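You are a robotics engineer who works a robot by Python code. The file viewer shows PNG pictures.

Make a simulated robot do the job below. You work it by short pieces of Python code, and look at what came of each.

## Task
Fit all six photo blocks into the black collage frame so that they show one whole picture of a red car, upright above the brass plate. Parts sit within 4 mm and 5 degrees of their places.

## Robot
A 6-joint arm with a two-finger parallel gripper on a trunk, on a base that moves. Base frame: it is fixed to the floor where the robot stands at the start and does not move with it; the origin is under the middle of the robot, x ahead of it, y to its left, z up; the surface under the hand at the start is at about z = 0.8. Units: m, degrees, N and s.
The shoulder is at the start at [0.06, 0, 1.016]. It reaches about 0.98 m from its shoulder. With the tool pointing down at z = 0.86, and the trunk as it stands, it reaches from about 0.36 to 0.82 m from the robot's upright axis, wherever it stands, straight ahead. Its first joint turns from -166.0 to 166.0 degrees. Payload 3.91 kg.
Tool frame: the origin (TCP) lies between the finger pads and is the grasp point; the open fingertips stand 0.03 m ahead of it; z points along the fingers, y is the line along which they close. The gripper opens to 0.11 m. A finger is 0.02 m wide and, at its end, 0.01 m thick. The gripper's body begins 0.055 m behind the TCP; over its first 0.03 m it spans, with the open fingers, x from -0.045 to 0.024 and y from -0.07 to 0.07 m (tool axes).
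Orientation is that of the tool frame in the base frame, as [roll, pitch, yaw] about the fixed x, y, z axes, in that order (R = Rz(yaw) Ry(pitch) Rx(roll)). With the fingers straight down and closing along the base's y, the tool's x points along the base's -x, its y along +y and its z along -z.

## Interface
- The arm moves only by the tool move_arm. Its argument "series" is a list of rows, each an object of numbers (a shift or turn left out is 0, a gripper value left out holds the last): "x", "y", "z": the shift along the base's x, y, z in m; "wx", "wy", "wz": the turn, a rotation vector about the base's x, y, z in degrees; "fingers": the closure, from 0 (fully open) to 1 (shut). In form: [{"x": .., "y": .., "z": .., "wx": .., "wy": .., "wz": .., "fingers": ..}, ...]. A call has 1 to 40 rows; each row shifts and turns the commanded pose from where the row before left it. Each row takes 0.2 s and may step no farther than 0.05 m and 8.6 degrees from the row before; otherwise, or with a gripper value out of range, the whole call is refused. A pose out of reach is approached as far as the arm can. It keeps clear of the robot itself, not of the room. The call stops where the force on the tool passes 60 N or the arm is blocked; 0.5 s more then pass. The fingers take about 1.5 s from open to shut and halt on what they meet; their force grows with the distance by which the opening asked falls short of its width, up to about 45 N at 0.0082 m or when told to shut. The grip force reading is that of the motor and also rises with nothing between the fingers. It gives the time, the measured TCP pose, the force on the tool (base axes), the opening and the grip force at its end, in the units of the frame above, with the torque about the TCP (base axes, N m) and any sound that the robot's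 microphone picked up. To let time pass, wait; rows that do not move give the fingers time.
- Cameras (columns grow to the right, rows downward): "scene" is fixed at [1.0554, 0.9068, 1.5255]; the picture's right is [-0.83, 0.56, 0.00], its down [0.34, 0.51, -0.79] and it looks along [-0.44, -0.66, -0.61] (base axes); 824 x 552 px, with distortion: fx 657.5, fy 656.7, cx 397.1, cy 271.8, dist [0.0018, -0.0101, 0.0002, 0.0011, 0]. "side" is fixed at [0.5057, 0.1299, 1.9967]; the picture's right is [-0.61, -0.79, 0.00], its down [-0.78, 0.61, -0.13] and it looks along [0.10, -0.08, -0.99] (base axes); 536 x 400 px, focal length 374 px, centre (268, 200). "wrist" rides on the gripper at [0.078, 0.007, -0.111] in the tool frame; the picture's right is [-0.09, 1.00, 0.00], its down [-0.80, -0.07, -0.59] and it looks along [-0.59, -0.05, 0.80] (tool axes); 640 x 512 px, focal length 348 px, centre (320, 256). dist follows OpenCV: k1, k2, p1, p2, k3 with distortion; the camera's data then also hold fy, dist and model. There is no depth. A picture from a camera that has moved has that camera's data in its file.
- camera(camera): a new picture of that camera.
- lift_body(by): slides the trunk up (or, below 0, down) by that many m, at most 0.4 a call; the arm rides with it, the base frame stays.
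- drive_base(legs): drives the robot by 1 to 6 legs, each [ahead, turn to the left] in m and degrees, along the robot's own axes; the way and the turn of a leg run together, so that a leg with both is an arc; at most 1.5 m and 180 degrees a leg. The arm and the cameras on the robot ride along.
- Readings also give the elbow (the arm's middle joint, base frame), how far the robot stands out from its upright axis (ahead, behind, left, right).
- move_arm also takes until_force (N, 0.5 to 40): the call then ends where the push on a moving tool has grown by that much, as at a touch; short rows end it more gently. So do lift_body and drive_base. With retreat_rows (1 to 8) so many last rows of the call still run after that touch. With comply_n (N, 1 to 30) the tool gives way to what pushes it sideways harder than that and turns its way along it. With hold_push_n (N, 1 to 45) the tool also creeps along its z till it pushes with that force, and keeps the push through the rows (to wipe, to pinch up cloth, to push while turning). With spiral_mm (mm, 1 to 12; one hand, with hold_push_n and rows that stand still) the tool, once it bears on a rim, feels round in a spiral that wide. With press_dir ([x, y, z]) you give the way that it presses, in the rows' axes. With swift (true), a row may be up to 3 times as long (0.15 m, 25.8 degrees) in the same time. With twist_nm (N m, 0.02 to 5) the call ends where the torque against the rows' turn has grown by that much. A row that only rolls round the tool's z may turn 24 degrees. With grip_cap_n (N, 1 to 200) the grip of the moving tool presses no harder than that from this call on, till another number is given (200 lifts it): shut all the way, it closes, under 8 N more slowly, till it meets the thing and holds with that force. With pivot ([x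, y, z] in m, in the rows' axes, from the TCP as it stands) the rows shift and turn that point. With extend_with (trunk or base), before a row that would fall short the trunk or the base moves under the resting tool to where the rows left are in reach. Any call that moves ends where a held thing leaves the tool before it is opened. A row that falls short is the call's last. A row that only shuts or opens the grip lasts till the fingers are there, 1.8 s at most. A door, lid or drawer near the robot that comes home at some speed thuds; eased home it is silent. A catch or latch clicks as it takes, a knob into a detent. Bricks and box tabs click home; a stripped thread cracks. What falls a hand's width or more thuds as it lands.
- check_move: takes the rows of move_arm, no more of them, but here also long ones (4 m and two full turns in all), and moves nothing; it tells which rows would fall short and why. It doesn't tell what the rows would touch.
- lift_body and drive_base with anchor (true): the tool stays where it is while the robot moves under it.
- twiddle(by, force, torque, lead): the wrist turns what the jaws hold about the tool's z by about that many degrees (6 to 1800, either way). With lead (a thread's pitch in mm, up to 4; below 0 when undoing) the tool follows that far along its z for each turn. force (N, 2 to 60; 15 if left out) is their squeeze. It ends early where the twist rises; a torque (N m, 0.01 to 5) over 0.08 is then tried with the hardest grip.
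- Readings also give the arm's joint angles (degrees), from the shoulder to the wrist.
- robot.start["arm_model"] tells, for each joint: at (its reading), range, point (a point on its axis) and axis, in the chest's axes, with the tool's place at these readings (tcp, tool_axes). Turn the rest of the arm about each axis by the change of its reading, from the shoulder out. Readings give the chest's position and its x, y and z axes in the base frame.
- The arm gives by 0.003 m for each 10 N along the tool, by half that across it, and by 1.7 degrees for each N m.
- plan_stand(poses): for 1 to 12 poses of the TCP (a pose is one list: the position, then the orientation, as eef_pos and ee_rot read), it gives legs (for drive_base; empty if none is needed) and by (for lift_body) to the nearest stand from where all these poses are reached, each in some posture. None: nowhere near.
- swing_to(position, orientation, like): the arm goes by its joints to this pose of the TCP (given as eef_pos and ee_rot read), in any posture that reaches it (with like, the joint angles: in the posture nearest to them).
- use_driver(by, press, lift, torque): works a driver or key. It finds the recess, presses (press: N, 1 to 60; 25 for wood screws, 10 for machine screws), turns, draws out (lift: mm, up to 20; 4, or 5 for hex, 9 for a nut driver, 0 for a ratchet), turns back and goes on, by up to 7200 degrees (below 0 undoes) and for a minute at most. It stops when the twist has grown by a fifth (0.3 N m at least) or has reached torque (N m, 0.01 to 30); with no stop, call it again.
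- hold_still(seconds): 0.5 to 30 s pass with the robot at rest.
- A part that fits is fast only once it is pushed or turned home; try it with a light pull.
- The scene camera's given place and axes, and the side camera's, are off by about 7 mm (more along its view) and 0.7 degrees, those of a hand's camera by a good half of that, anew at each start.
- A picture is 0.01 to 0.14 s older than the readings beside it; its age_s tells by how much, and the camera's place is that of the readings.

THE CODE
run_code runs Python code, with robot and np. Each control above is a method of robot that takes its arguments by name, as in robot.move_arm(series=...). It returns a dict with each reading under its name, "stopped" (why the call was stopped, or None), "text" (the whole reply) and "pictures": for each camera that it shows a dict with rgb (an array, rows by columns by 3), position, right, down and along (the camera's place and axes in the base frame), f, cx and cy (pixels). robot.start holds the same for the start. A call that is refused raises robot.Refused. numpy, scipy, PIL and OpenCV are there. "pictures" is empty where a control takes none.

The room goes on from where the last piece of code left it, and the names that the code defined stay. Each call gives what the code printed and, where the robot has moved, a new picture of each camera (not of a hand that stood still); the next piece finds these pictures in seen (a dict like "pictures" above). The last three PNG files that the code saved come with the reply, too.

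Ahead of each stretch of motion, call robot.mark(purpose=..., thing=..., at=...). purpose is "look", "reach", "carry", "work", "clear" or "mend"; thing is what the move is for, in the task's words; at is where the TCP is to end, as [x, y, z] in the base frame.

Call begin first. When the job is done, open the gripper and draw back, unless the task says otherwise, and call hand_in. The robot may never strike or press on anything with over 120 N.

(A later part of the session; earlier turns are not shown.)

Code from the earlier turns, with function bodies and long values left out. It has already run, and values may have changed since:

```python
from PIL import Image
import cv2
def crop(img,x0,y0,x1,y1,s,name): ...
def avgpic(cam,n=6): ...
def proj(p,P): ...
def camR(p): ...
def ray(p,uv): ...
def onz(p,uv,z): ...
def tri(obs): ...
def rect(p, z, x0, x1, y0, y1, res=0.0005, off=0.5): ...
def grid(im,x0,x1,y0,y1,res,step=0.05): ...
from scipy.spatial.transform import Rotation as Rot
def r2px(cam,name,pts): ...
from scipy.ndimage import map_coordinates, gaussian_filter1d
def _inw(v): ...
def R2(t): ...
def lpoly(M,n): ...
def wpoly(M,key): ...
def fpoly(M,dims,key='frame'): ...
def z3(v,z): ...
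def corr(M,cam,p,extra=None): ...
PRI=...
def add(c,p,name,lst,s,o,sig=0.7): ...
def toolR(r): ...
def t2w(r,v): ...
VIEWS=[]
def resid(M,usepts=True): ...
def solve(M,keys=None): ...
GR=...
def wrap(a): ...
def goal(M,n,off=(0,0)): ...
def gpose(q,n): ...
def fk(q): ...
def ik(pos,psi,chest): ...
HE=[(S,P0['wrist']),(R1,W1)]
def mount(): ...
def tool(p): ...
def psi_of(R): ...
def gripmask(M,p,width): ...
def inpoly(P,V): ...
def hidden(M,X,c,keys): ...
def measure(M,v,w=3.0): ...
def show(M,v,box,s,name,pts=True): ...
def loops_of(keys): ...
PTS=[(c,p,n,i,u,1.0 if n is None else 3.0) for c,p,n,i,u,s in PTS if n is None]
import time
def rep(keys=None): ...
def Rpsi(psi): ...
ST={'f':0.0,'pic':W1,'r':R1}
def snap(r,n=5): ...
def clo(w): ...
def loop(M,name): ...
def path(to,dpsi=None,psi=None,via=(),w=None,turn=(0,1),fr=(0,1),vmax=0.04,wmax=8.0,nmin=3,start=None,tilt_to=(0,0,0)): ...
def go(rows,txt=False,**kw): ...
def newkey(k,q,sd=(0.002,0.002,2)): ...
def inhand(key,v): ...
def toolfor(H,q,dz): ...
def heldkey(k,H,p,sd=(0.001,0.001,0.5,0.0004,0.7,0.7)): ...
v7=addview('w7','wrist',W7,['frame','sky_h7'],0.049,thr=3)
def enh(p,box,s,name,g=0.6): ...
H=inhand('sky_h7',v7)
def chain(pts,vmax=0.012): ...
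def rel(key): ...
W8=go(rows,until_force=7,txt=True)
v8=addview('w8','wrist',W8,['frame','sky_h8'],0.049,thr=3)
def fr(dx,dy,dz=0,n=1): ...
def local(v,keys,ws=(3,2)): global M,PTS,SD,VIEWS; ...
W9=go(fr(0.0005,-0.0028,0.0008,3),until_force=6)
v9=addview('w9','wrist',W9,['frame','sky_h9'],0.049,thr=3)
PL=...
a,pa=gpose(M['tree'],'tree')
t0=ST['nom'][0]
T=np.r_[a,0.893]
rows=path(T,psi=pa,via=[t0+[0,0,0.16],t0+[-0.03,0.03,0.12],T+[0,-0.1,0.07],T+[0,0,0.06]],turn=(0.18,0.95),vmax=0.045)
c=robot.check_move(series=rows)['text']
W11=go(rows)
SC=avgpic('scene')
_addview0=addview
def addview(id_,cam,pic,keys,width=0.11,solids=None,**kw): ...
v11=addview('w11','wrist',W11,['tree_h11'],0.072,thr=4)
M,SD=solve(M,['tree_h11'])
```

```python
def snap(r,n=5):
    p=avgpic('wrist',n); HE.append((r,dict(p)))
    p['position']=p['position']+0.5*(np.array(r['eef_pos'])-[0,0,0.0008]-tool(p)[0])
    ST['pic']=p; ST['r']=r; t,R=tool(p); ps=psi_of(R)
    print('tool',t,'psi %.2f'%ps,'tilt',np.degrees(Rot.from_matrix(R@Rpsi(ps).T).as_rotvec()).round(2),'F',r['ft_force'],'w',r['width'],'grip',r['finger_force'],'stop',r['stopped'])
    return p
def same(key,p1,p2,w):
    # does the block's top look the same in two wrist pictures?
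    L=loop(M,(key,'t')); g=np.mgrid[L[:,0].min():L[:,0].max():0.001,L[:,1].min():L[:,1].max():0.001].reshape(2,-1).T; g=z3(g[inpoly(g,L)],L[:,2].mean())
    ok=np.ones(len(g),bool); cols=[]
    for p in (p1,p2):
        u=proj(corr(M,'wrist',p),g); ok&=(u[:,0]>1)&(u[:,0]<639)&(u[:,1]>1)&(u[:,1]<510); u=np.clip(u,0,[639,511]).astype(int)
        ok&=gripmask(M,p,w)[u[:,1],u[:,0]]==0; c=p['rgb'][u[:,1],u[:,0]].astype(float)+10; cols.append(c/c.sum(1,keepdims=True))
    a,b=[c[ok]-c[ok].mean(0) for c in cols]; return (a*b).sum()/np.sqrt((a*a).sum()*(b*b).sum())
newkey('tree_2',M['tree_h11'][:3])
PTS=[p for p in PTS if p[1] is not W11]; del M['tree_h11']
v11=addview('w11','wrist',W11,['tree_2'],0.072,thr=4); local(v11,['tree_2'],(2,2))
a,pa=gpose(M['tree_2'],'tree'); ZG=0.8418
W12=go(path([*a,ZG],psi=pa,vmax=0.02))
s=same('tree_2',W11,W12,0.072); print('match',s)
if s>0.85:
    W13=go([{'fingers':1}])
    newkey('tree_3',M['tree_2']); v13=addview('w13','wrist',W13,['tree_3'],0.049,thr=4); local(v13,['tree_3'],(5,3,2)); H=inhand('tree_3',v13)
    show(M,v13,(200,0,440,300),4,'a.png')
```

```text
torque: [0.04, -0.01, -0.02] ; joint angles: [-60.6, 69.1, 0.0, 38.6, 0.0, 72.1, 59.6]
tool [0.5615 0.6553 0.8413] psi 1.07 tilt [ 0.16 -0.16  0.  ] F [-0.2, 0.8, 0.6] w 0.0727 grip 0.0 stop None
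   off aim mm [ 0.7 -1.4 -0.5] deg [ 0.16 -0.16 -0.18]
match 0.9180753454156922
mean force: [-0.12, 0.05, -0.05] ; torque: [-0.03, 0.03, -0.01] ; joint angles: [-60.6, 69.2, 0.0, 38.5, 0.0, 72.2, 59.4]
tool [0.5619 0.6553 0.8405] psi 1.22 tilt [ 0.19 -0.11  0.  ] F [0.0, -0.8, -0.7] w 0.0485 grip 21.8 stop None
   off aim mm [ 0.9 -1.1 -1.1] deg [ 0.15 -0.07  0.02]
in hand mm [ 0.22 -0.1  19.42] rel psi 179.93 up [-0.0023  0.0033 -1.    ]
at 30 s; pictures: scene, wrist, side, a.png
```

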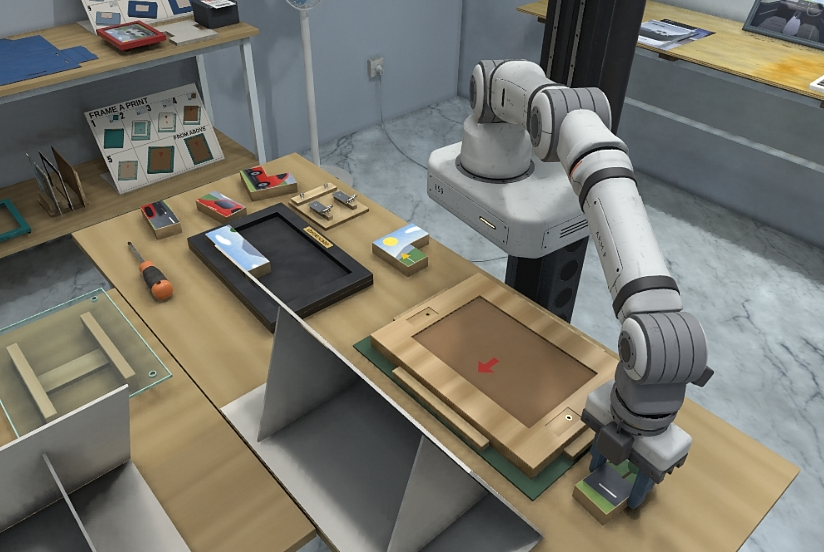

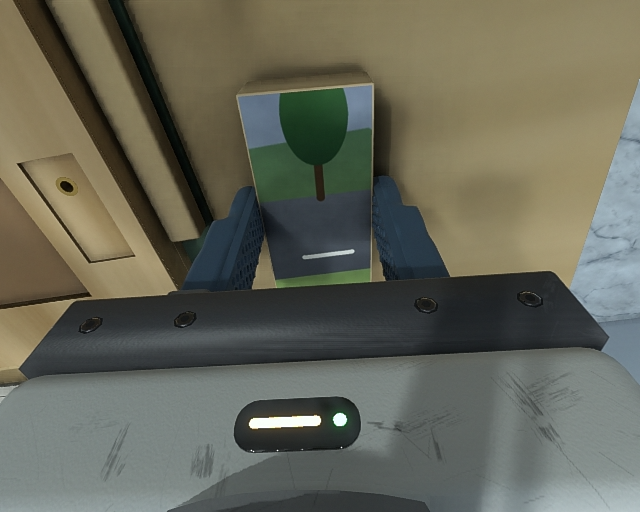

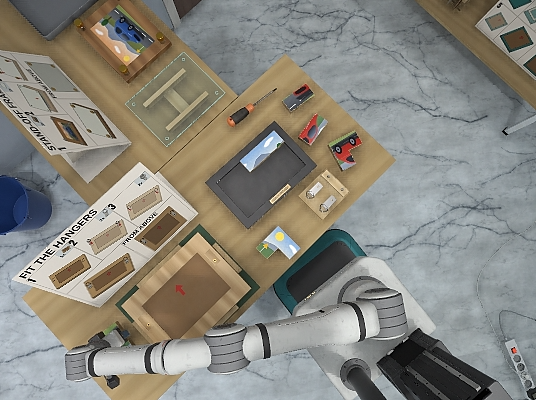

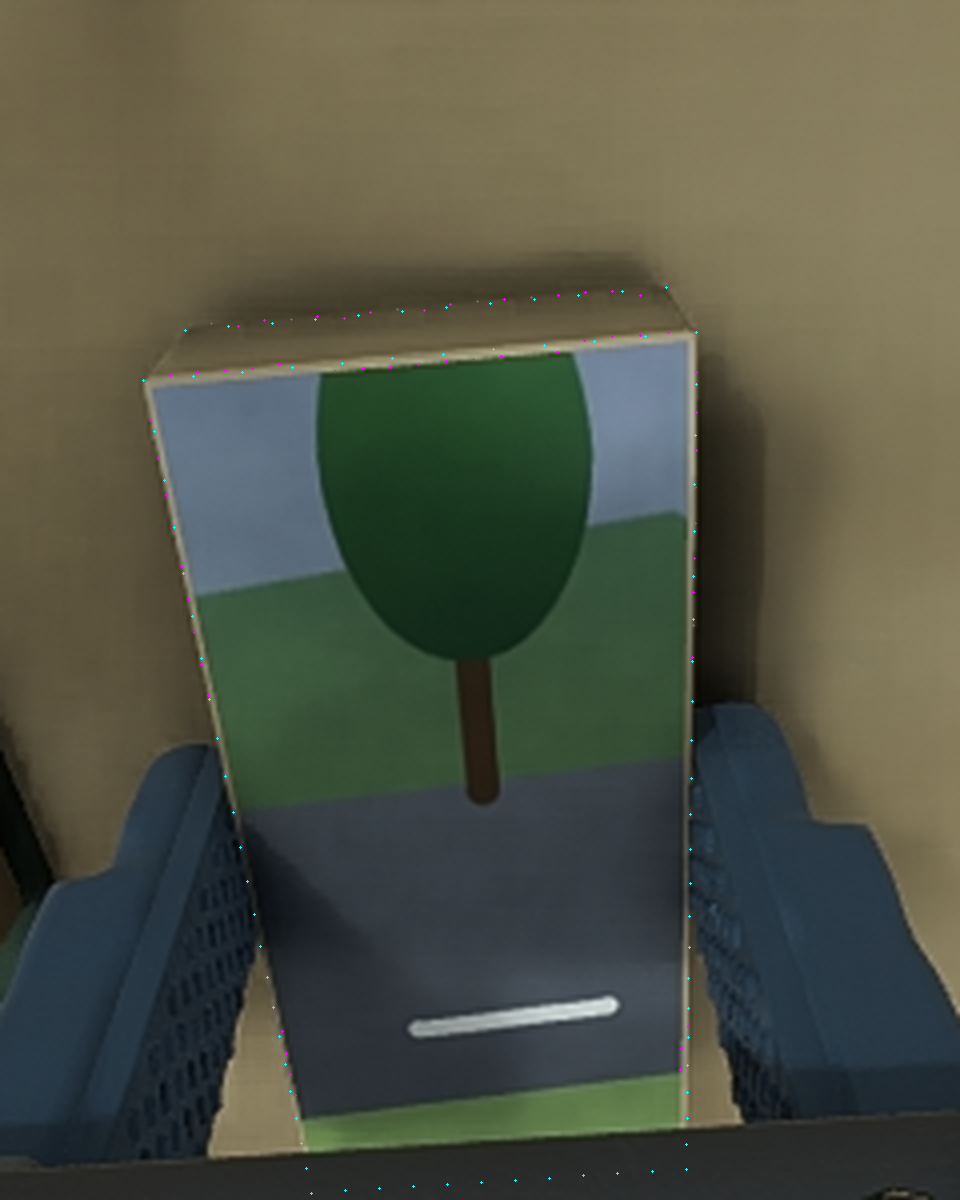

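```python
T,ps,tl=toolfor(H,goal(M,'tree',(-0.0003,0.002)),0.04); t0=ST['nom'][0]
rows=path(T,psi=ps,dpsi=-180,via=[t0+[0,0,0.15],t0+[0,-0.06,0.13],T+[-0.02,0.1,0.07],T+[0,0,0.06]],turn=(0.11,1),tilt_to=tl,vmax=0.042,wmax=8.3)
print(ST['P'][:10],len(rows)); c=robot.check_move(series=rows)['text']; print(c); assert 'every row' in c
robot.mark(purpose='carry',thing='photo block with the tree',at=[float(T[0]),float(T[1]),0.855])
W14=go(rows)
newkey('sky_in',goal(M,'sky',(0.0007,-0.0005))); heldkey('tree_h14',H,W14)
v14=addview('w14','wrist',W14,['frame','sky_in','tree_h14','win','car'],0.049,thr=3); local(v14,['sky_in','tree_h14'],(4,2))
print(rel('sky_in'),rel('tree_h14')); rep(['tree_h14','e_w14'])
show(M,v14,(0,0,640,310),3,'a.png')
```

```text
[[  0.5612   0.6561   0.8414   1.2072]
 [  0.5612   0.6561   0.8448   1.2072]
 [  0.5612   0.6559   0.855    1.2072]
 [  0.5613   0.6545   0.872    1.2072]
 [  0.5618   0.6488   0.8951   0.0705]
 [  0.5638   0.6315   0.9201  -3.7435]
 [  0.5679   0.6      0.9386 -10.2434]
 [  0.5731   0.5637   0.9491 -18.2687]
 [  0.5786   0.5264   0.9552 -26.3006]
 [  0.5843   0.4889   0.959  -34.3326]] 28
every row is in reach
torque: [0.01, 0.0, 0.01] ; joint angles: [11.4, 28.6, 0.0, 109.4, -0.1, 42.0, 163.2]
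tool [ 0.6824 -0.0981  0.8932] psi -174.56 tilt [ 0.02  0.14 -0.  ] F [0.0, -0.7, -0.9] w 0.0483 grip 22.0 stop None
   off aim mm [-0.7  1.9 -0.7] deg [0.22 0.03 0.37]
[ 0.3  -0.68 -0.01] [-0.34  2.82  0.43]
tree_h14 [ 0.6832 -0.0991  5.5745  0.8735 -0.0465 -0.9814] [0.0001 0.0001 0.1519 0.0003 0.6442 0.3161]
e_w14 [ 0.0012 -0.0004 -0.0002  0.0591 -0.0146 -0.0414] [0.0002 0.0002 0.0002 0.049  0.042  0.0213]
at 36 s; pictures: scene, wrist, side, a.png
```

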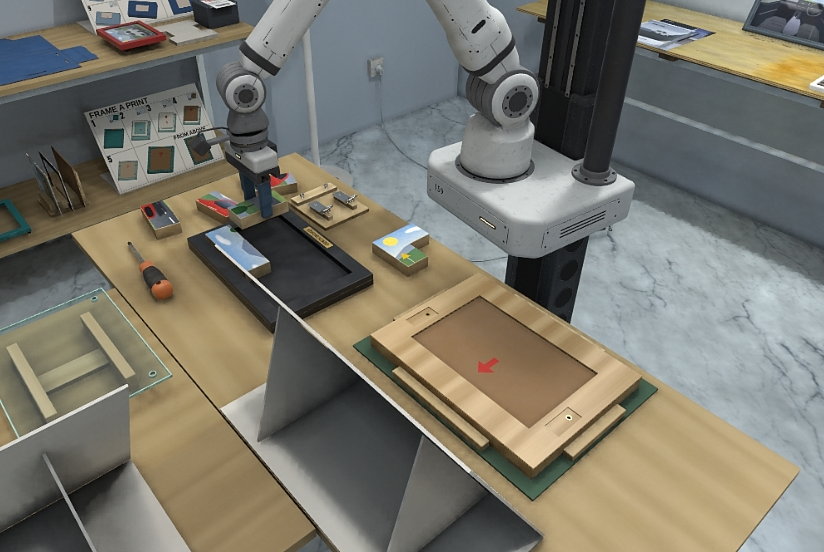

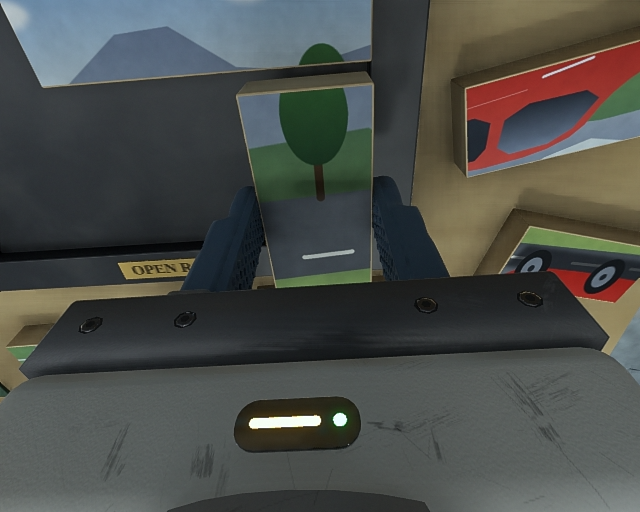

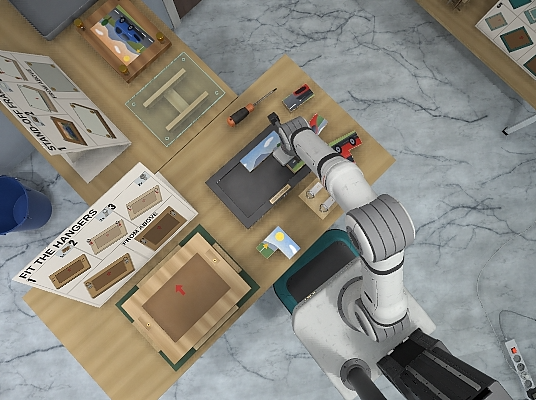

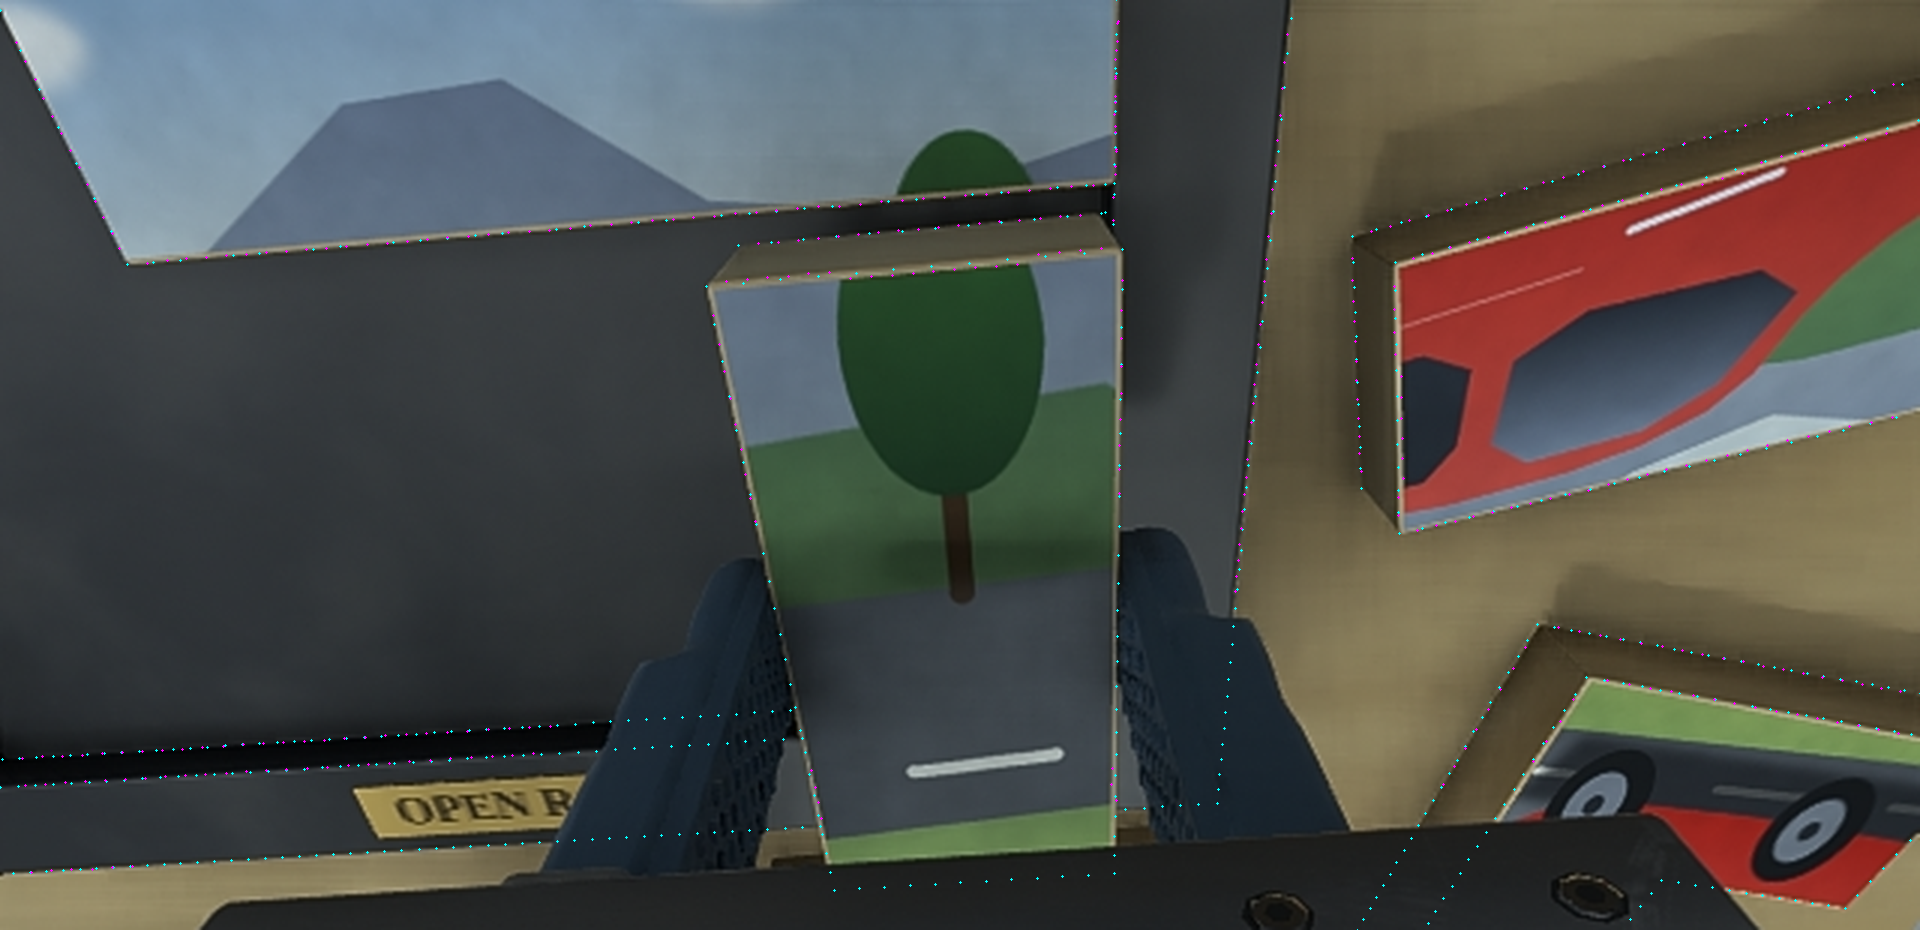

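```python
t0=time.time(); M,SD=solve(M); print(time.time()-t0)
rep(['frame','c_wrist','zt','hb','hf','dr','fi','fo','gap','pitch','e_w14','tree_h14'])
print(rel('sky_in'),rel('sky_h9'),rel('tree_h14')); H=inhand('tree_3',v13); inhand('tree_h14',v14)
enh(W14,(330,30,440,110),12,'a.png')
print(ST['nom'][0],psi_of(ST['nom'][1]))
```

```text
6.634721279144287
frame [0.6997 0.0002 5.1017] [0.0002 0.0002 0.0747]
c_wrist [ 0.0001  0.0034  0.0009  0.025   0.4149 -0.3076] [0.0002 0.0003 0.0004 0.0534 0.0546 0.0653]
zt [0.7984] [0.0004]
hb [0.023] [0.0002]
hf [0.0247] [0.0002]
dr [0.0113] [0.0001]
fi [0.1521 0.2528] [0.0002 0.0003]
fo [0.2016 0.3026] [0.0003 0.0003]
gap [0.0012] [0.0001]
pitch [0.05] [0.0001]
e_w14 [ 0.0006 -0.0003 -0.0003  0.0356  0.0172  0.0004] [0.0003 0.0003 0.0003 0.0532 0.0506 0.0394]
tree_h14 [ 0.6832 -0.0988  5.5172  0.8737  0.0436 -1.0041] [0.0003 0.0003 0.1633 0.0003 0.6482 0.3204]
[ 0.32 -0.65 -0.03] [ 0.58 -1.52 -0.04] [-0.22  2.92  0.42]
in hand mm [ 0.32  0.04 19.12] rel psi 179.97 up [-0.0023  0.0033 -1.    ]
in hand mm [ 0.31  0.01 19.51] rel psi 179.93 up [-0.0194 -0.0012 -0.9998]
[ 0.6829 -0.0995  0.8937] -174.8381405288483
at 36 s; pictures: a.png
```

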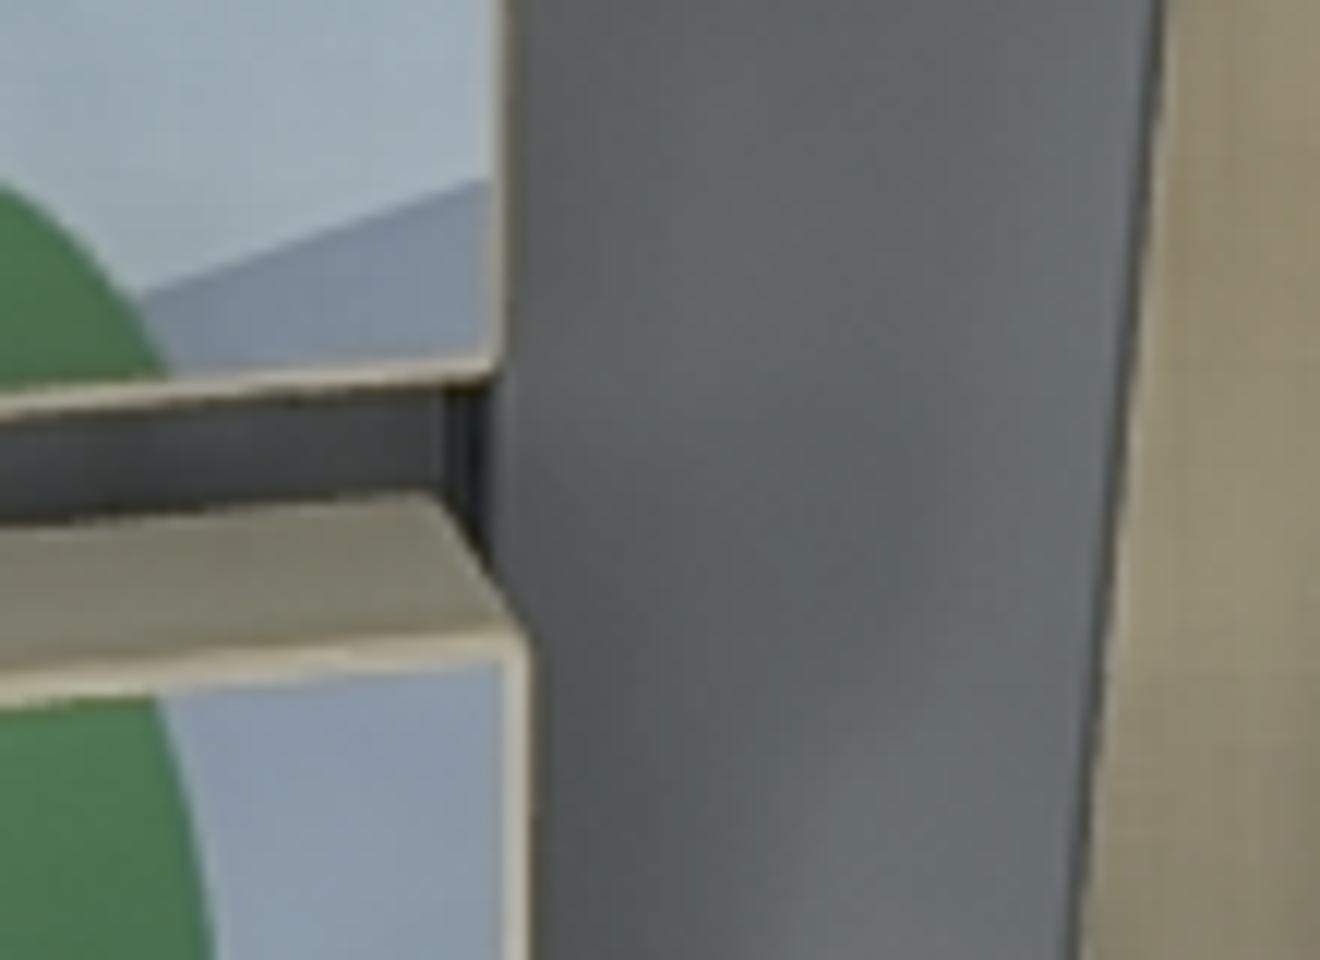

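```python
def funnel(n,H,pts): return chain([toolfor(H,goal(M,n,(x/1000,y/1000)),z/1000) for x,y,z in pts])
W15=go(funnel('tree',H,[(-1.7,1.5,27),(-1.7,1.5,20),(0.6,1.5,15),(0.6,1.5,8),(-0.2,-1.9,3.5),(-0.2,-1.9,-0.2)]),until_force=8)
heldkey('tree_h15',H,W15,(0.001,0.001,0.5,0.0004,0.3,0.3))
v15=addview('w15','wrist',W15,['frame','sky_in','tree_h15','win','car'],0.049,thr=3); local(v15,['tree_h15'],(4,2))
print(rel('sky_in'),rel('tree_h15')); rep(['tree_h15','e_w15'])
show(M,v15,(0,0,640,310),3,'a.png')
```

```text
torque: [0.02, -0.01, 0.02] ; joint angles: [11.8, 32.6, 0.0, 110.2, -0.1, 37.2, 163.2]
tool [ 0.6828 -0.1019  0.8553] psi -175.07 tilt [-0.03  0.08  0.  ] F [-0.7, 2.6, 1.9] w 0.0483 grip 21.3 stop None
   off aim mm [-0.6  1.6  1.6] deg [ 0.17 -0.04 -0.14]
[ 0.32 -0.65 -0.03] [ 0.21 -0.95 -0.04]
tree_h15 [ 0.6839 -0.1026  5.0656  0.8362  0.1695 -0.0324] [0.0001 0.0001 0.1339 0.0003 0.2952 0.2766]
e_w15 [ 0.0006 -0.0006 -0.0001  0.015   0.0819 -0.0938] [0.0001 0.0002 0.0002 0.0518 0.0434 0.02  ]
at 38 s; pictures: scene, wrist, side, a.png
```

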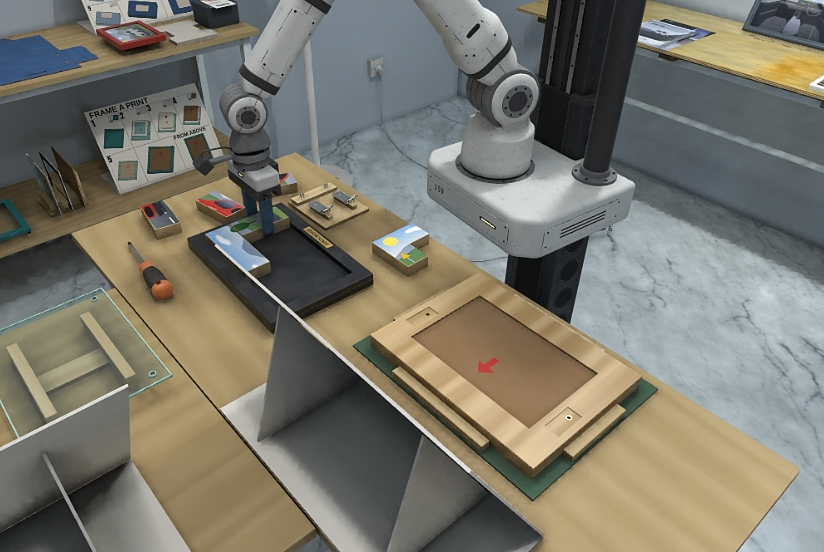

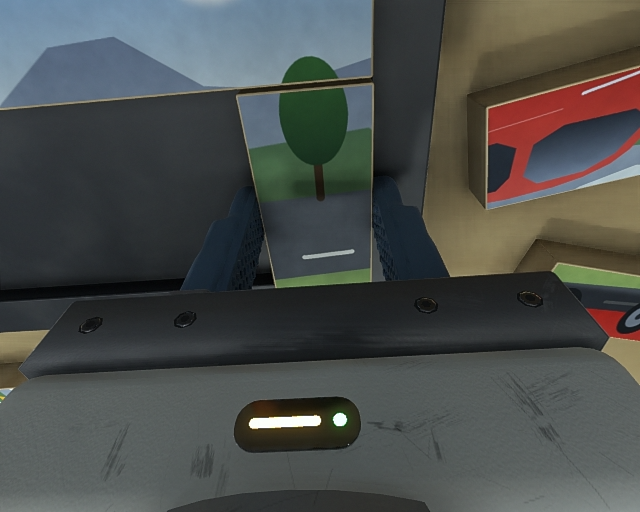

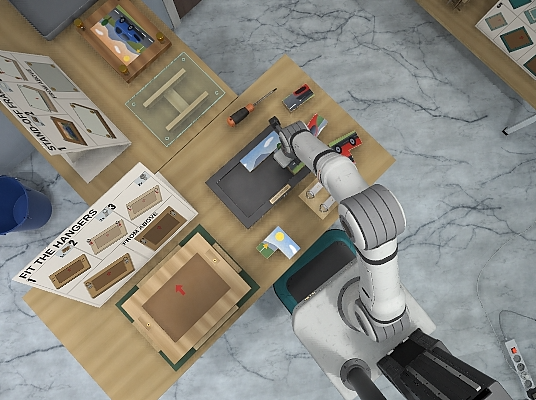

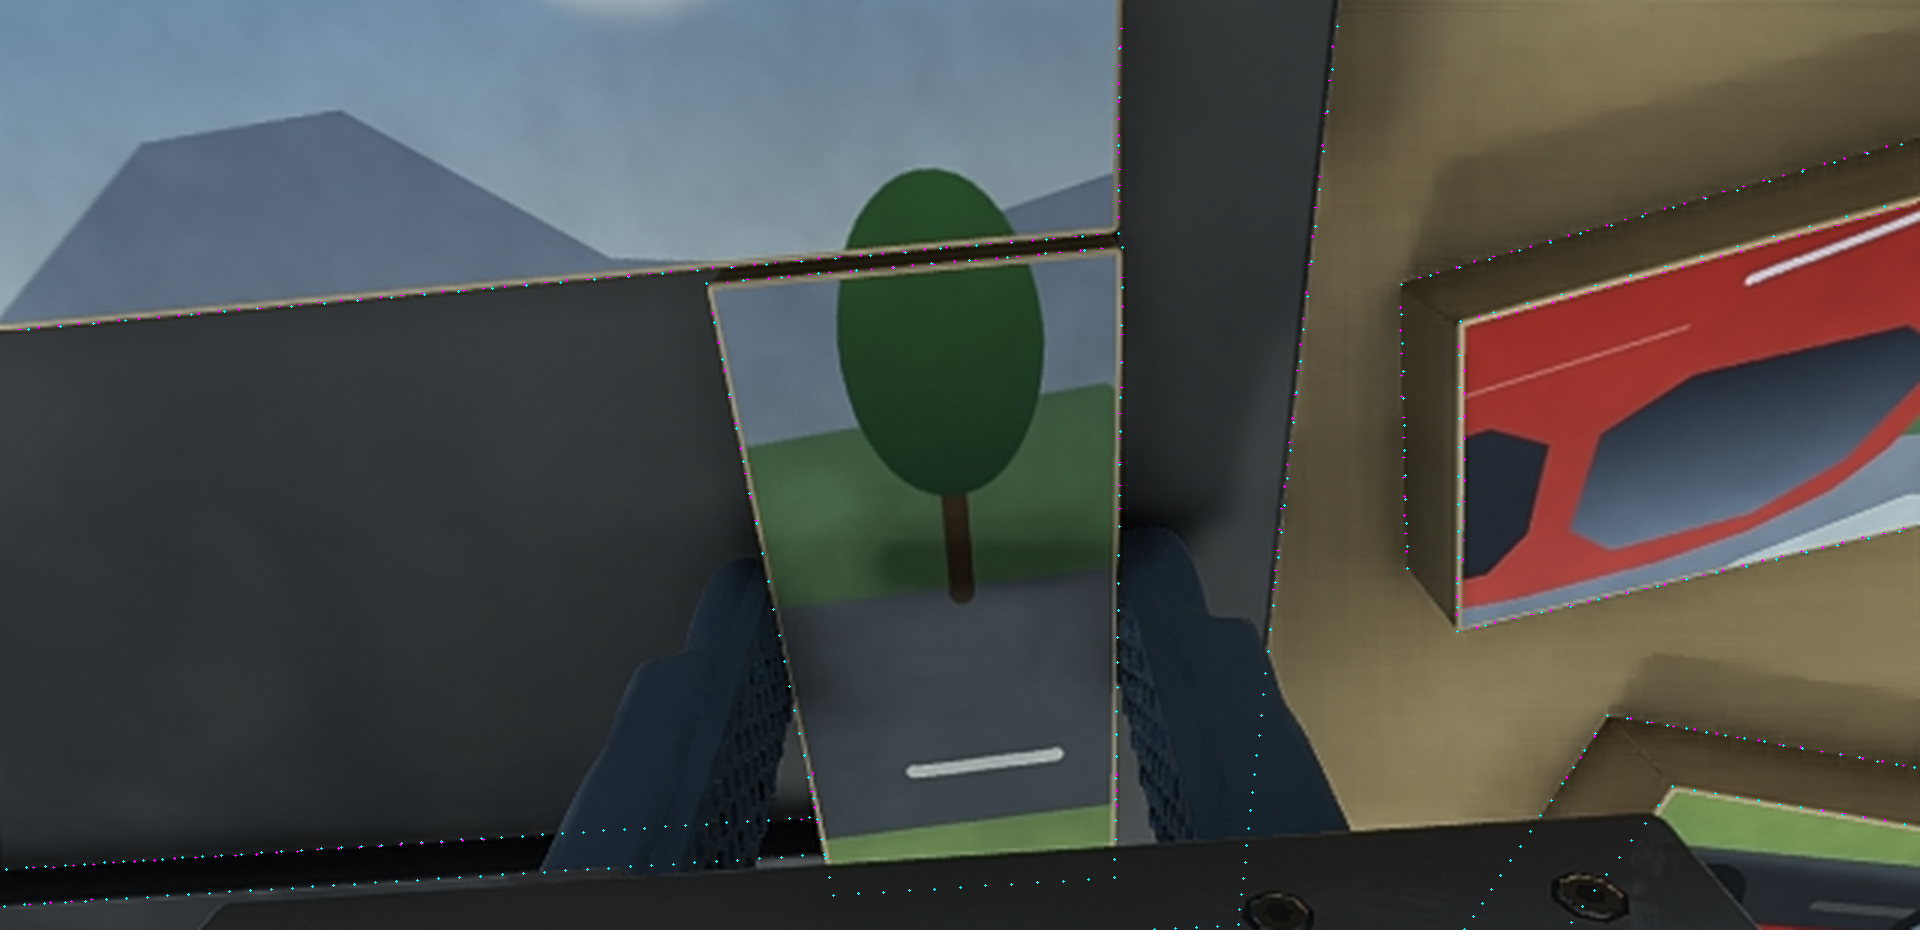

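```python
def release(thing,w=0.072):
    t0=ST['nom'][0]; robot.mark(purpose='clear',thing=thing,at=[float(v) for v in t0]); return go([{'fingers':clo(w)}])
def reach(n,thing,dpsi=None,z=0.893,h=0.09,turn=(0.2,1),run=True):
    a,pa=gpose(M[n],n); t0=ST['nom'][0]; T=np.r_[a,z]
    rows=path(T,psi=pa,dpsi=dpsi,via=[t0+[0,0,h],t0+[0,0,h]+0.1*(T-t0),T+[0,0,0.04]],turn=turn,wmax=8.3)
    print(ST['P'][:8],len(rows)); c=robot.check_move(series=rows)['text']; print(c); assert 'every row' in c
    if not run: return rows
    robot.mark(purpose='reach',thing=thing,at=[float(a[0]),float(a[1]),0.843]); return go(rows)
W16=release('photo block with the tree')
newkey('tree_in',M['tree_h15'][:3]); newkey('sky_in2',M['sky_in'])
v16=addview('w16','wrist',W16,['frame','sky_in2','tree_in','win','car'],0.072,thr=3); local(v16,['tree_in','sky_in2'],(4,2)); print(rel('sky_in2'),rel('tree_in'))
show(M,v16,(0,0,640,310),3,'b.png')
W17=reach('grill','photo block with the car front')
v17=addview('w17','wrist',W17,['frame','grill','win'],0.072,solids=['frame','grill','win','tree_in','sky_in2'],thr=4); local(v17,['grill'],(5,3,2)); rep(['grill','e_w17'])
show(M,v17,(0,0,640,310),3,'a.png')
```

```text
mean force: [-0.12, 0.71, 0.95] ; torque: [-0.02, -0.02, 0.03] ; joint angles: [11.7, 32.6, 0.0, 110.2, -0.3, 37.2, 163.4]
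tool [ 0.683  -0.1017  0.8553] psi -175.08 tilt [-0.08  0.09  0.  ] F [-0.2, 0.3, 1.0] w 0.0724 grip 0.1 stop None
   off aim mm [-0.2  1.3  1.3] deg [ 0.07 -0.01 -0.12]
[ 0.66 -0.72 -0.1 ] [ 1.74 -0.61 -0.09]
[[   0.6831   -0.1027    0.8544 -174.9921]
 [   0.6832   -0.1028    0.8582 -174.9921]
 [   0.6834   -0.103     0.8697 -174.9921]
 [   0.6848   -0.1044    0.8888 -174.9921]
 [   0.6904   -0.1102    0.9101 -172.2506]
 [   0.7023   -0.1225    0.9251 -164.8861]
 [   0.7176   -0.1381    0.9319 -156.9908]
 [   0.7335   -0.1545    0.9341 -149.0955]] 15
every row is in reach
torque: [-0.02, 0.01, -0.04] ; joint angles: [21.7, 52.0, 0.0, 64.8, 0.1, 63.3, 69.8]
tool [ 0.8291 -0.2528  0.8937] psi -91.50 tilt [0.08 0.13 0.  ] F [0.5, -0.1, -0.1] w 0.0724 grip 0.1 stop None
   off aim mm [ 0.2 -0.2  0.7] deg [0.08 0.13 0.12]
grill [ 0.8282 -0.2533 -2.0969] [0.0002 0.0002 0.1849]
e_w17 [ 0.0004 -0.0002 -0.0011 -0.0257  0.0274  0.0672] [0.0002 0.0002 0.0002 0.0535 0.0526 0.0549]
at 43 s; pictures: scene, wrist, side, b.png, a.png
```

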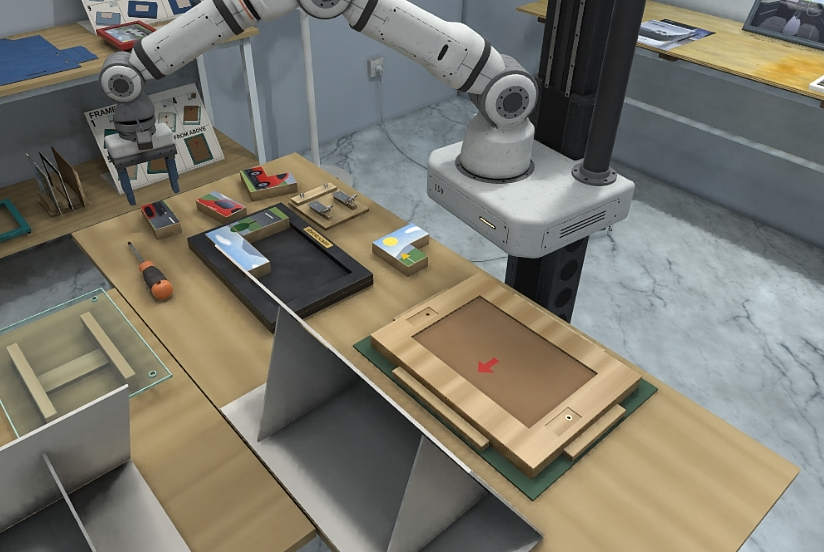

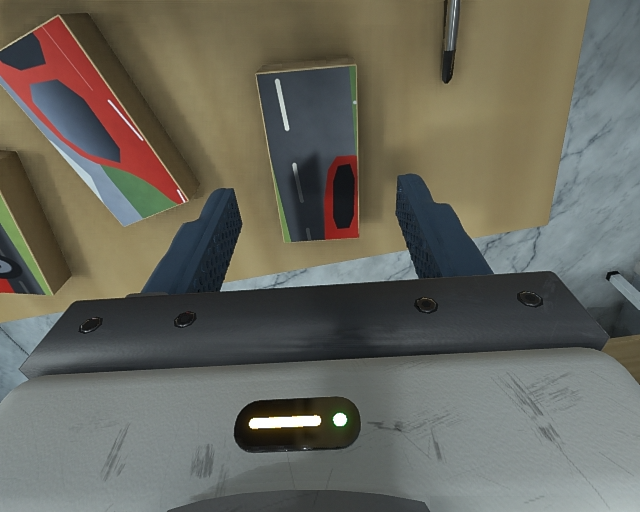

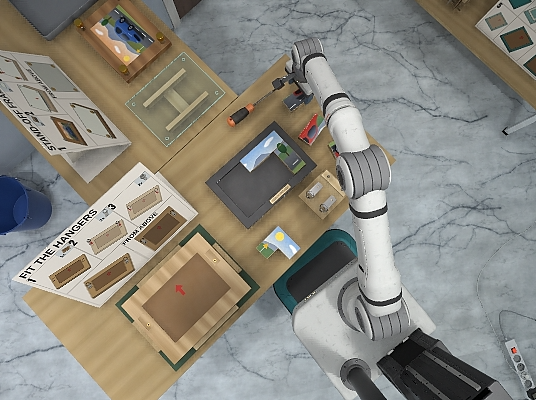

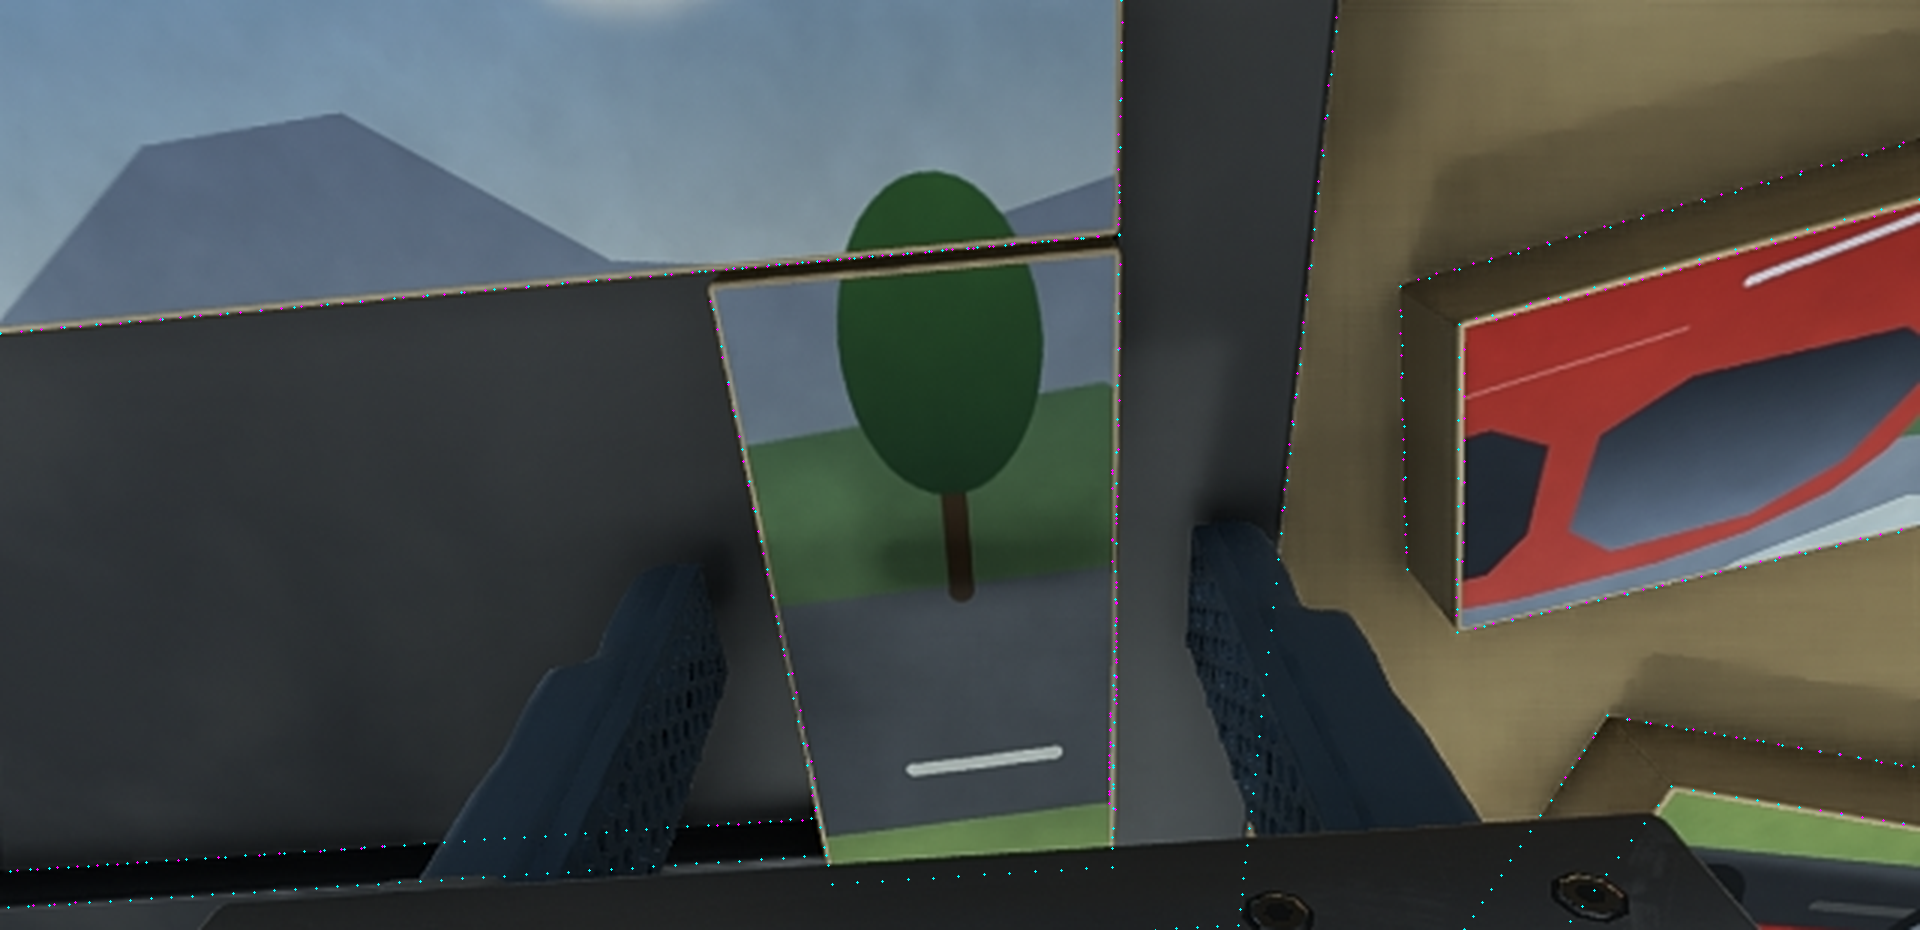

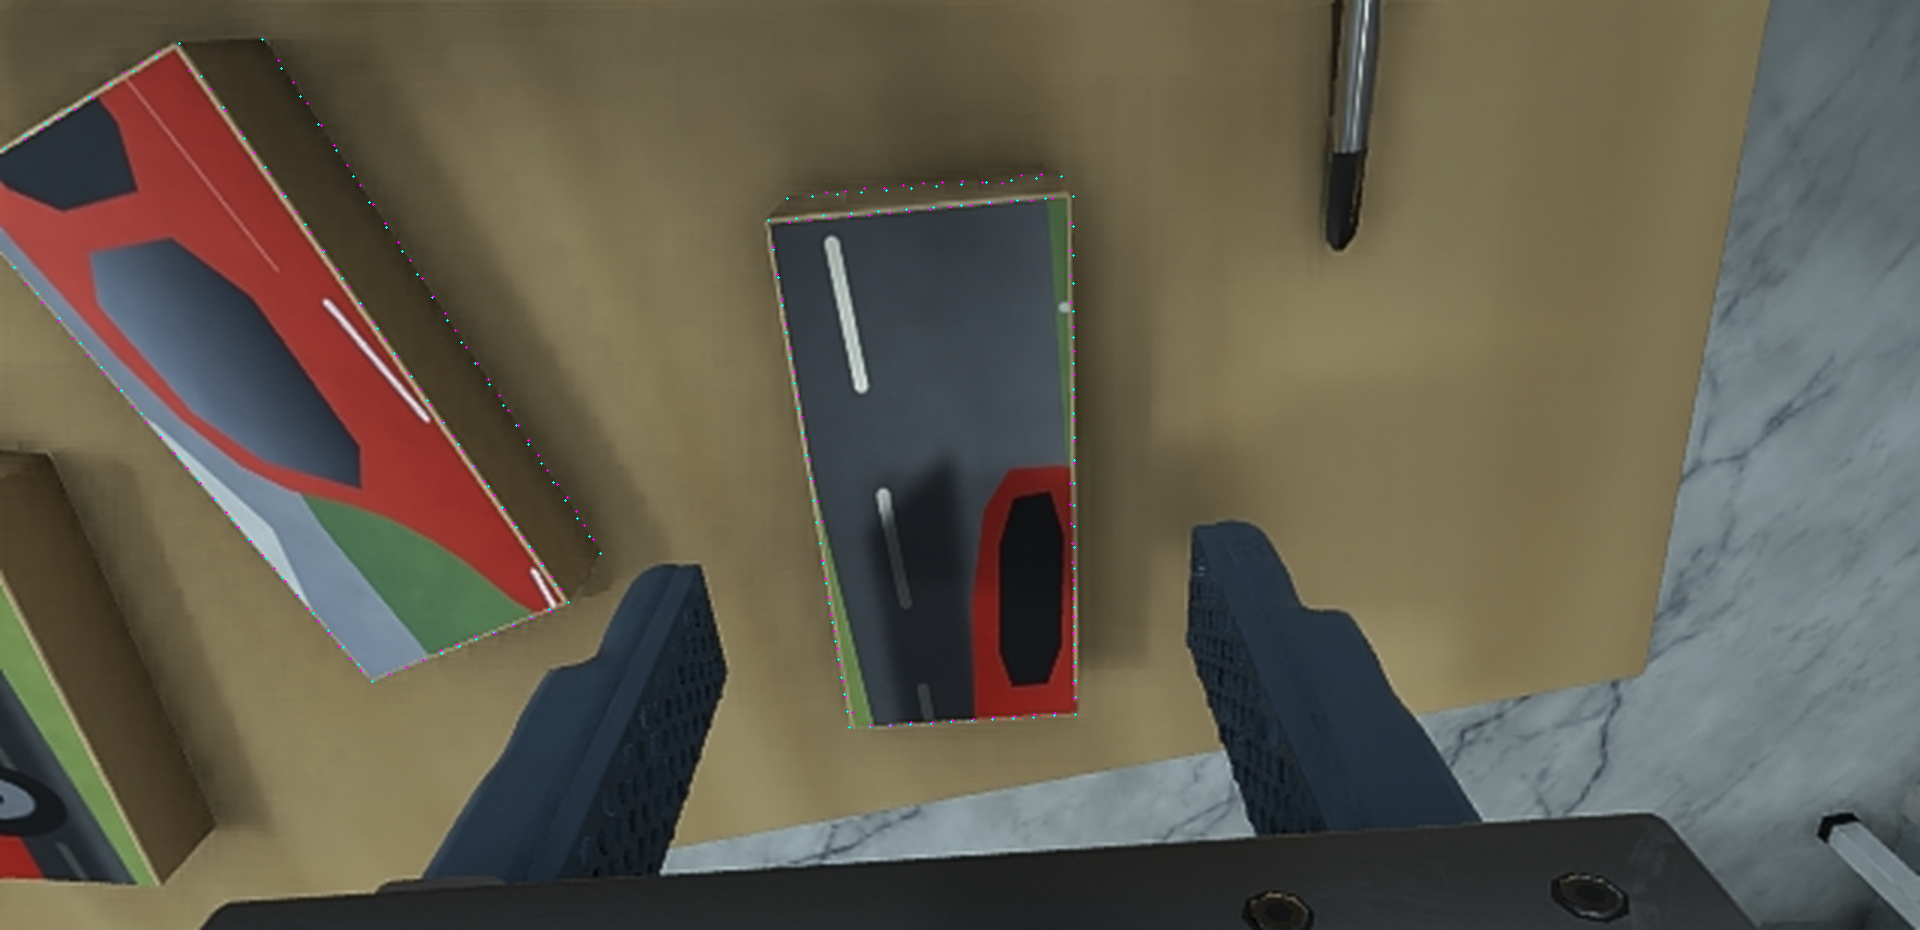

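```python
def measure(M,v,w=3.0):
    p=v['pic']; q=corr(M,v['cam'],p,M.get('e_'+v['id'])); img=p['rgb'].astype(float); Hh,W=img.shape[:2]
    mask=gripmask(M,p,v['width']) if v['cam']=='wrist' else v.get('mask',np.zeros((Hh,W),np.uint8))
    v['edges']=[]; ss=np.arange(-w-1.5,w+1.51,0.25); near=q['position'][2]<1.15
    for name in v['loops']:
        L=loop(M,name)
        for i in range(len(L)):
            if (name,i) in v.get('skip',[]): continue
            A,B=L[i],L[(i+1)%len(L)]
            if min((A-q['position'])@q['along'],(B-q['position'])@q['along'])<0.01: continue
            a,b=proj(q,A),proj(q,B); ln=np.linalg.norm(b-a); t=(b-a)/ln; n=np.array([-t[1],t[0]])  # n points inward
            k=int(np.clip(ln/7,2,60)); X=A+(B-A)*((np.arange(k)+1)/(k+1))[:,None]; U=proj(q,X)
            ok=(U[:,0]>5)&(U[:,0]<W-5)&(U[:,1]>4)&(U[:,1]<Hh-5)
            if not ok.any(): continue
            X,U=X[ok],U[ok]; ok=~hidden(M,X,q['position'],v['solids'])&(mask[U[:,1].astype(int),U[:,0].astype(int)]==0)
            out=[]
            for u in U[ok]:
                G=u+ss[:,None,None]*n+np.arange(-3,3.1,1)[None,:,None]*t-0.5
                pr=np.stack([map_coordinates(img[...,c],[G[...,1],G[...,0]],order=1,mode='nearest').mean(1) for c in range(3)],1)
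                g3=gaussian_filter1d(pr,2,axis=0,order=1)*4
                g=g3[:,0]*1.5 if (near and name[1]=='t') else np.linalg.norm(g3,axis=1)
                j=6+np.argmax(g[6:-6])
                if g[j]<v.get('thr',7) or g[j]<g[j-1] or g[j]<g[j+1]: continue
                s=ss[j]+0.25*0.5*(g[j-1]-g[j+1])/(g[j-1]-2*g[j]+g[j+1]-1e-9)
                out.append(u+s*n)
            if len(out)>=2: v['edges'].append((name,i,np.array(out),0.45*max(1,np.sqrt(len(out)/4))*(2.5 if name[1] in('b','ob') else 1)))
newkey('tree_in',goal(M,'tree',(-0.0003,-0.0007))); local(v16,['tree_in'],(4,2))
for v in VIEWS:
    if v['cam']=='wrist' and v['id'] not in('w0','w1'): measure(M,v,2.5)
M,SD=solve(M)
rep(['frame','c_wrist','zt','hb','hf','dr','fi','fo','gap','pitch','grill','tree_h15','sky_h9','e_w17'])
print(rel('sky_in'),rel('sky_in2'),rel('tree_in'))
def grasp(n,Wh,zg=0.8422):
    global H
    a,pa=gpose(M[n],n); Wa=go(path([*a,zg],psi=pa,vmax=0.02))
    s=same(n,Wh,Wa,0.072); print('match',s)
    if s<0.8: return None
    Wb=go([{'fingers':1}]); newkey(n+'_3',M[n]); v=addview('g'+n,'wrist',Wb,[n+'_3'],0.049,thr=4); local(v,[n+'_3'],(6,3,2)); H=inhand(n+'_3',v)
    show(M,v,(60,0,580,300),3,'a.png'); return v
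vg=grasp('grill',W17)
```

```text
frame [0.6996 0.0003 5.0353] [0.0002 0.0002 0.068 ]
c_wrist [ 0.0002  0.0035  0.0007  0.1008  0.3798 -0.2915] [0.0002 0.0003 0.0003 0.0516 0.0498 0.0557]
zt [0.7984] [0.0003]
hb [0.023] [0.0002]
hf [0.0247] [0.0002]
dr [0.0112] [0.0001]
fi [0.152  0.2528] [0.0002 0.0003]
fo [0.2015 0.3025] [0.0002 0.0003]
gap [0.001] [0.0001]
pitch [0.05] [0.0001]
grill [ 0.8277 -0.2528 -1.5575] [0.0003 0.0003 0.1869]
tree_h15 [ 0.6837 -0.1024  4.9606  0.8362  0.1728 -0.0178] [0.0002 0.0002 0.1429 0.0003 0.2954 0.2768]
sky_h9 [ 0.7545 -0.0466  5.0325  0.8354 -0.1422  0.0862] [0.0002 0.0005 0.139  0.0003 0.4339 0.6905]
e_w17 [ 0.0001 -0.0003  0.0002  0.0292 -0.0291 -0.0168] [0.0003 0.0003 0.0003 0.0549 0.054  0.055 ]
[ 0.54 -0.68 -0.03] [ 0.58 -0.78 -0.08] [ 0.18 -0.8  -0.04]
torque: [-0.02, -0.01, -0.02] ; joint angles: [21.8, 55.7, 0.0, 66.1, 0.1, 58.3, 69.8]
tool [ 0.8288 -0.254   0.8413] psi -91.70 tilt [0.08 0.14 0.  ] F [1.0, 0.6, -0.6] w 0.0724 grip 0.1 stop None
   off aim mm [ 1.2 -1.2 -0.9] deg [ 0.08  0.14 -0.15]
match 0.9779171984678837
mean force: [-0.05, 0.11, 0.31] ; torque: [0.01, -0.05, 0.01] ; joint angles: [21.8, 55.7, 0.0, 66.1, 0.0, 58.5, 69.5]
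tool [ 0.829  -0.2535  0.8417] psi -91.36 tilt [-0.03  0.21 -0.  ] F [0.2, 0.7, 1.0] w 0.0486 grip 26.2 stop None
   off aim mm [ 1.  -0.4 -0.3] deg [-0.05  0.17  0.23]
in hand mm [ 0.81 -0.09 20.66] rel psi -90.34 up [-0.0006 -0.0037 -1.    ]
at 46 s; pictures: scene, wrist, side, a.png
```

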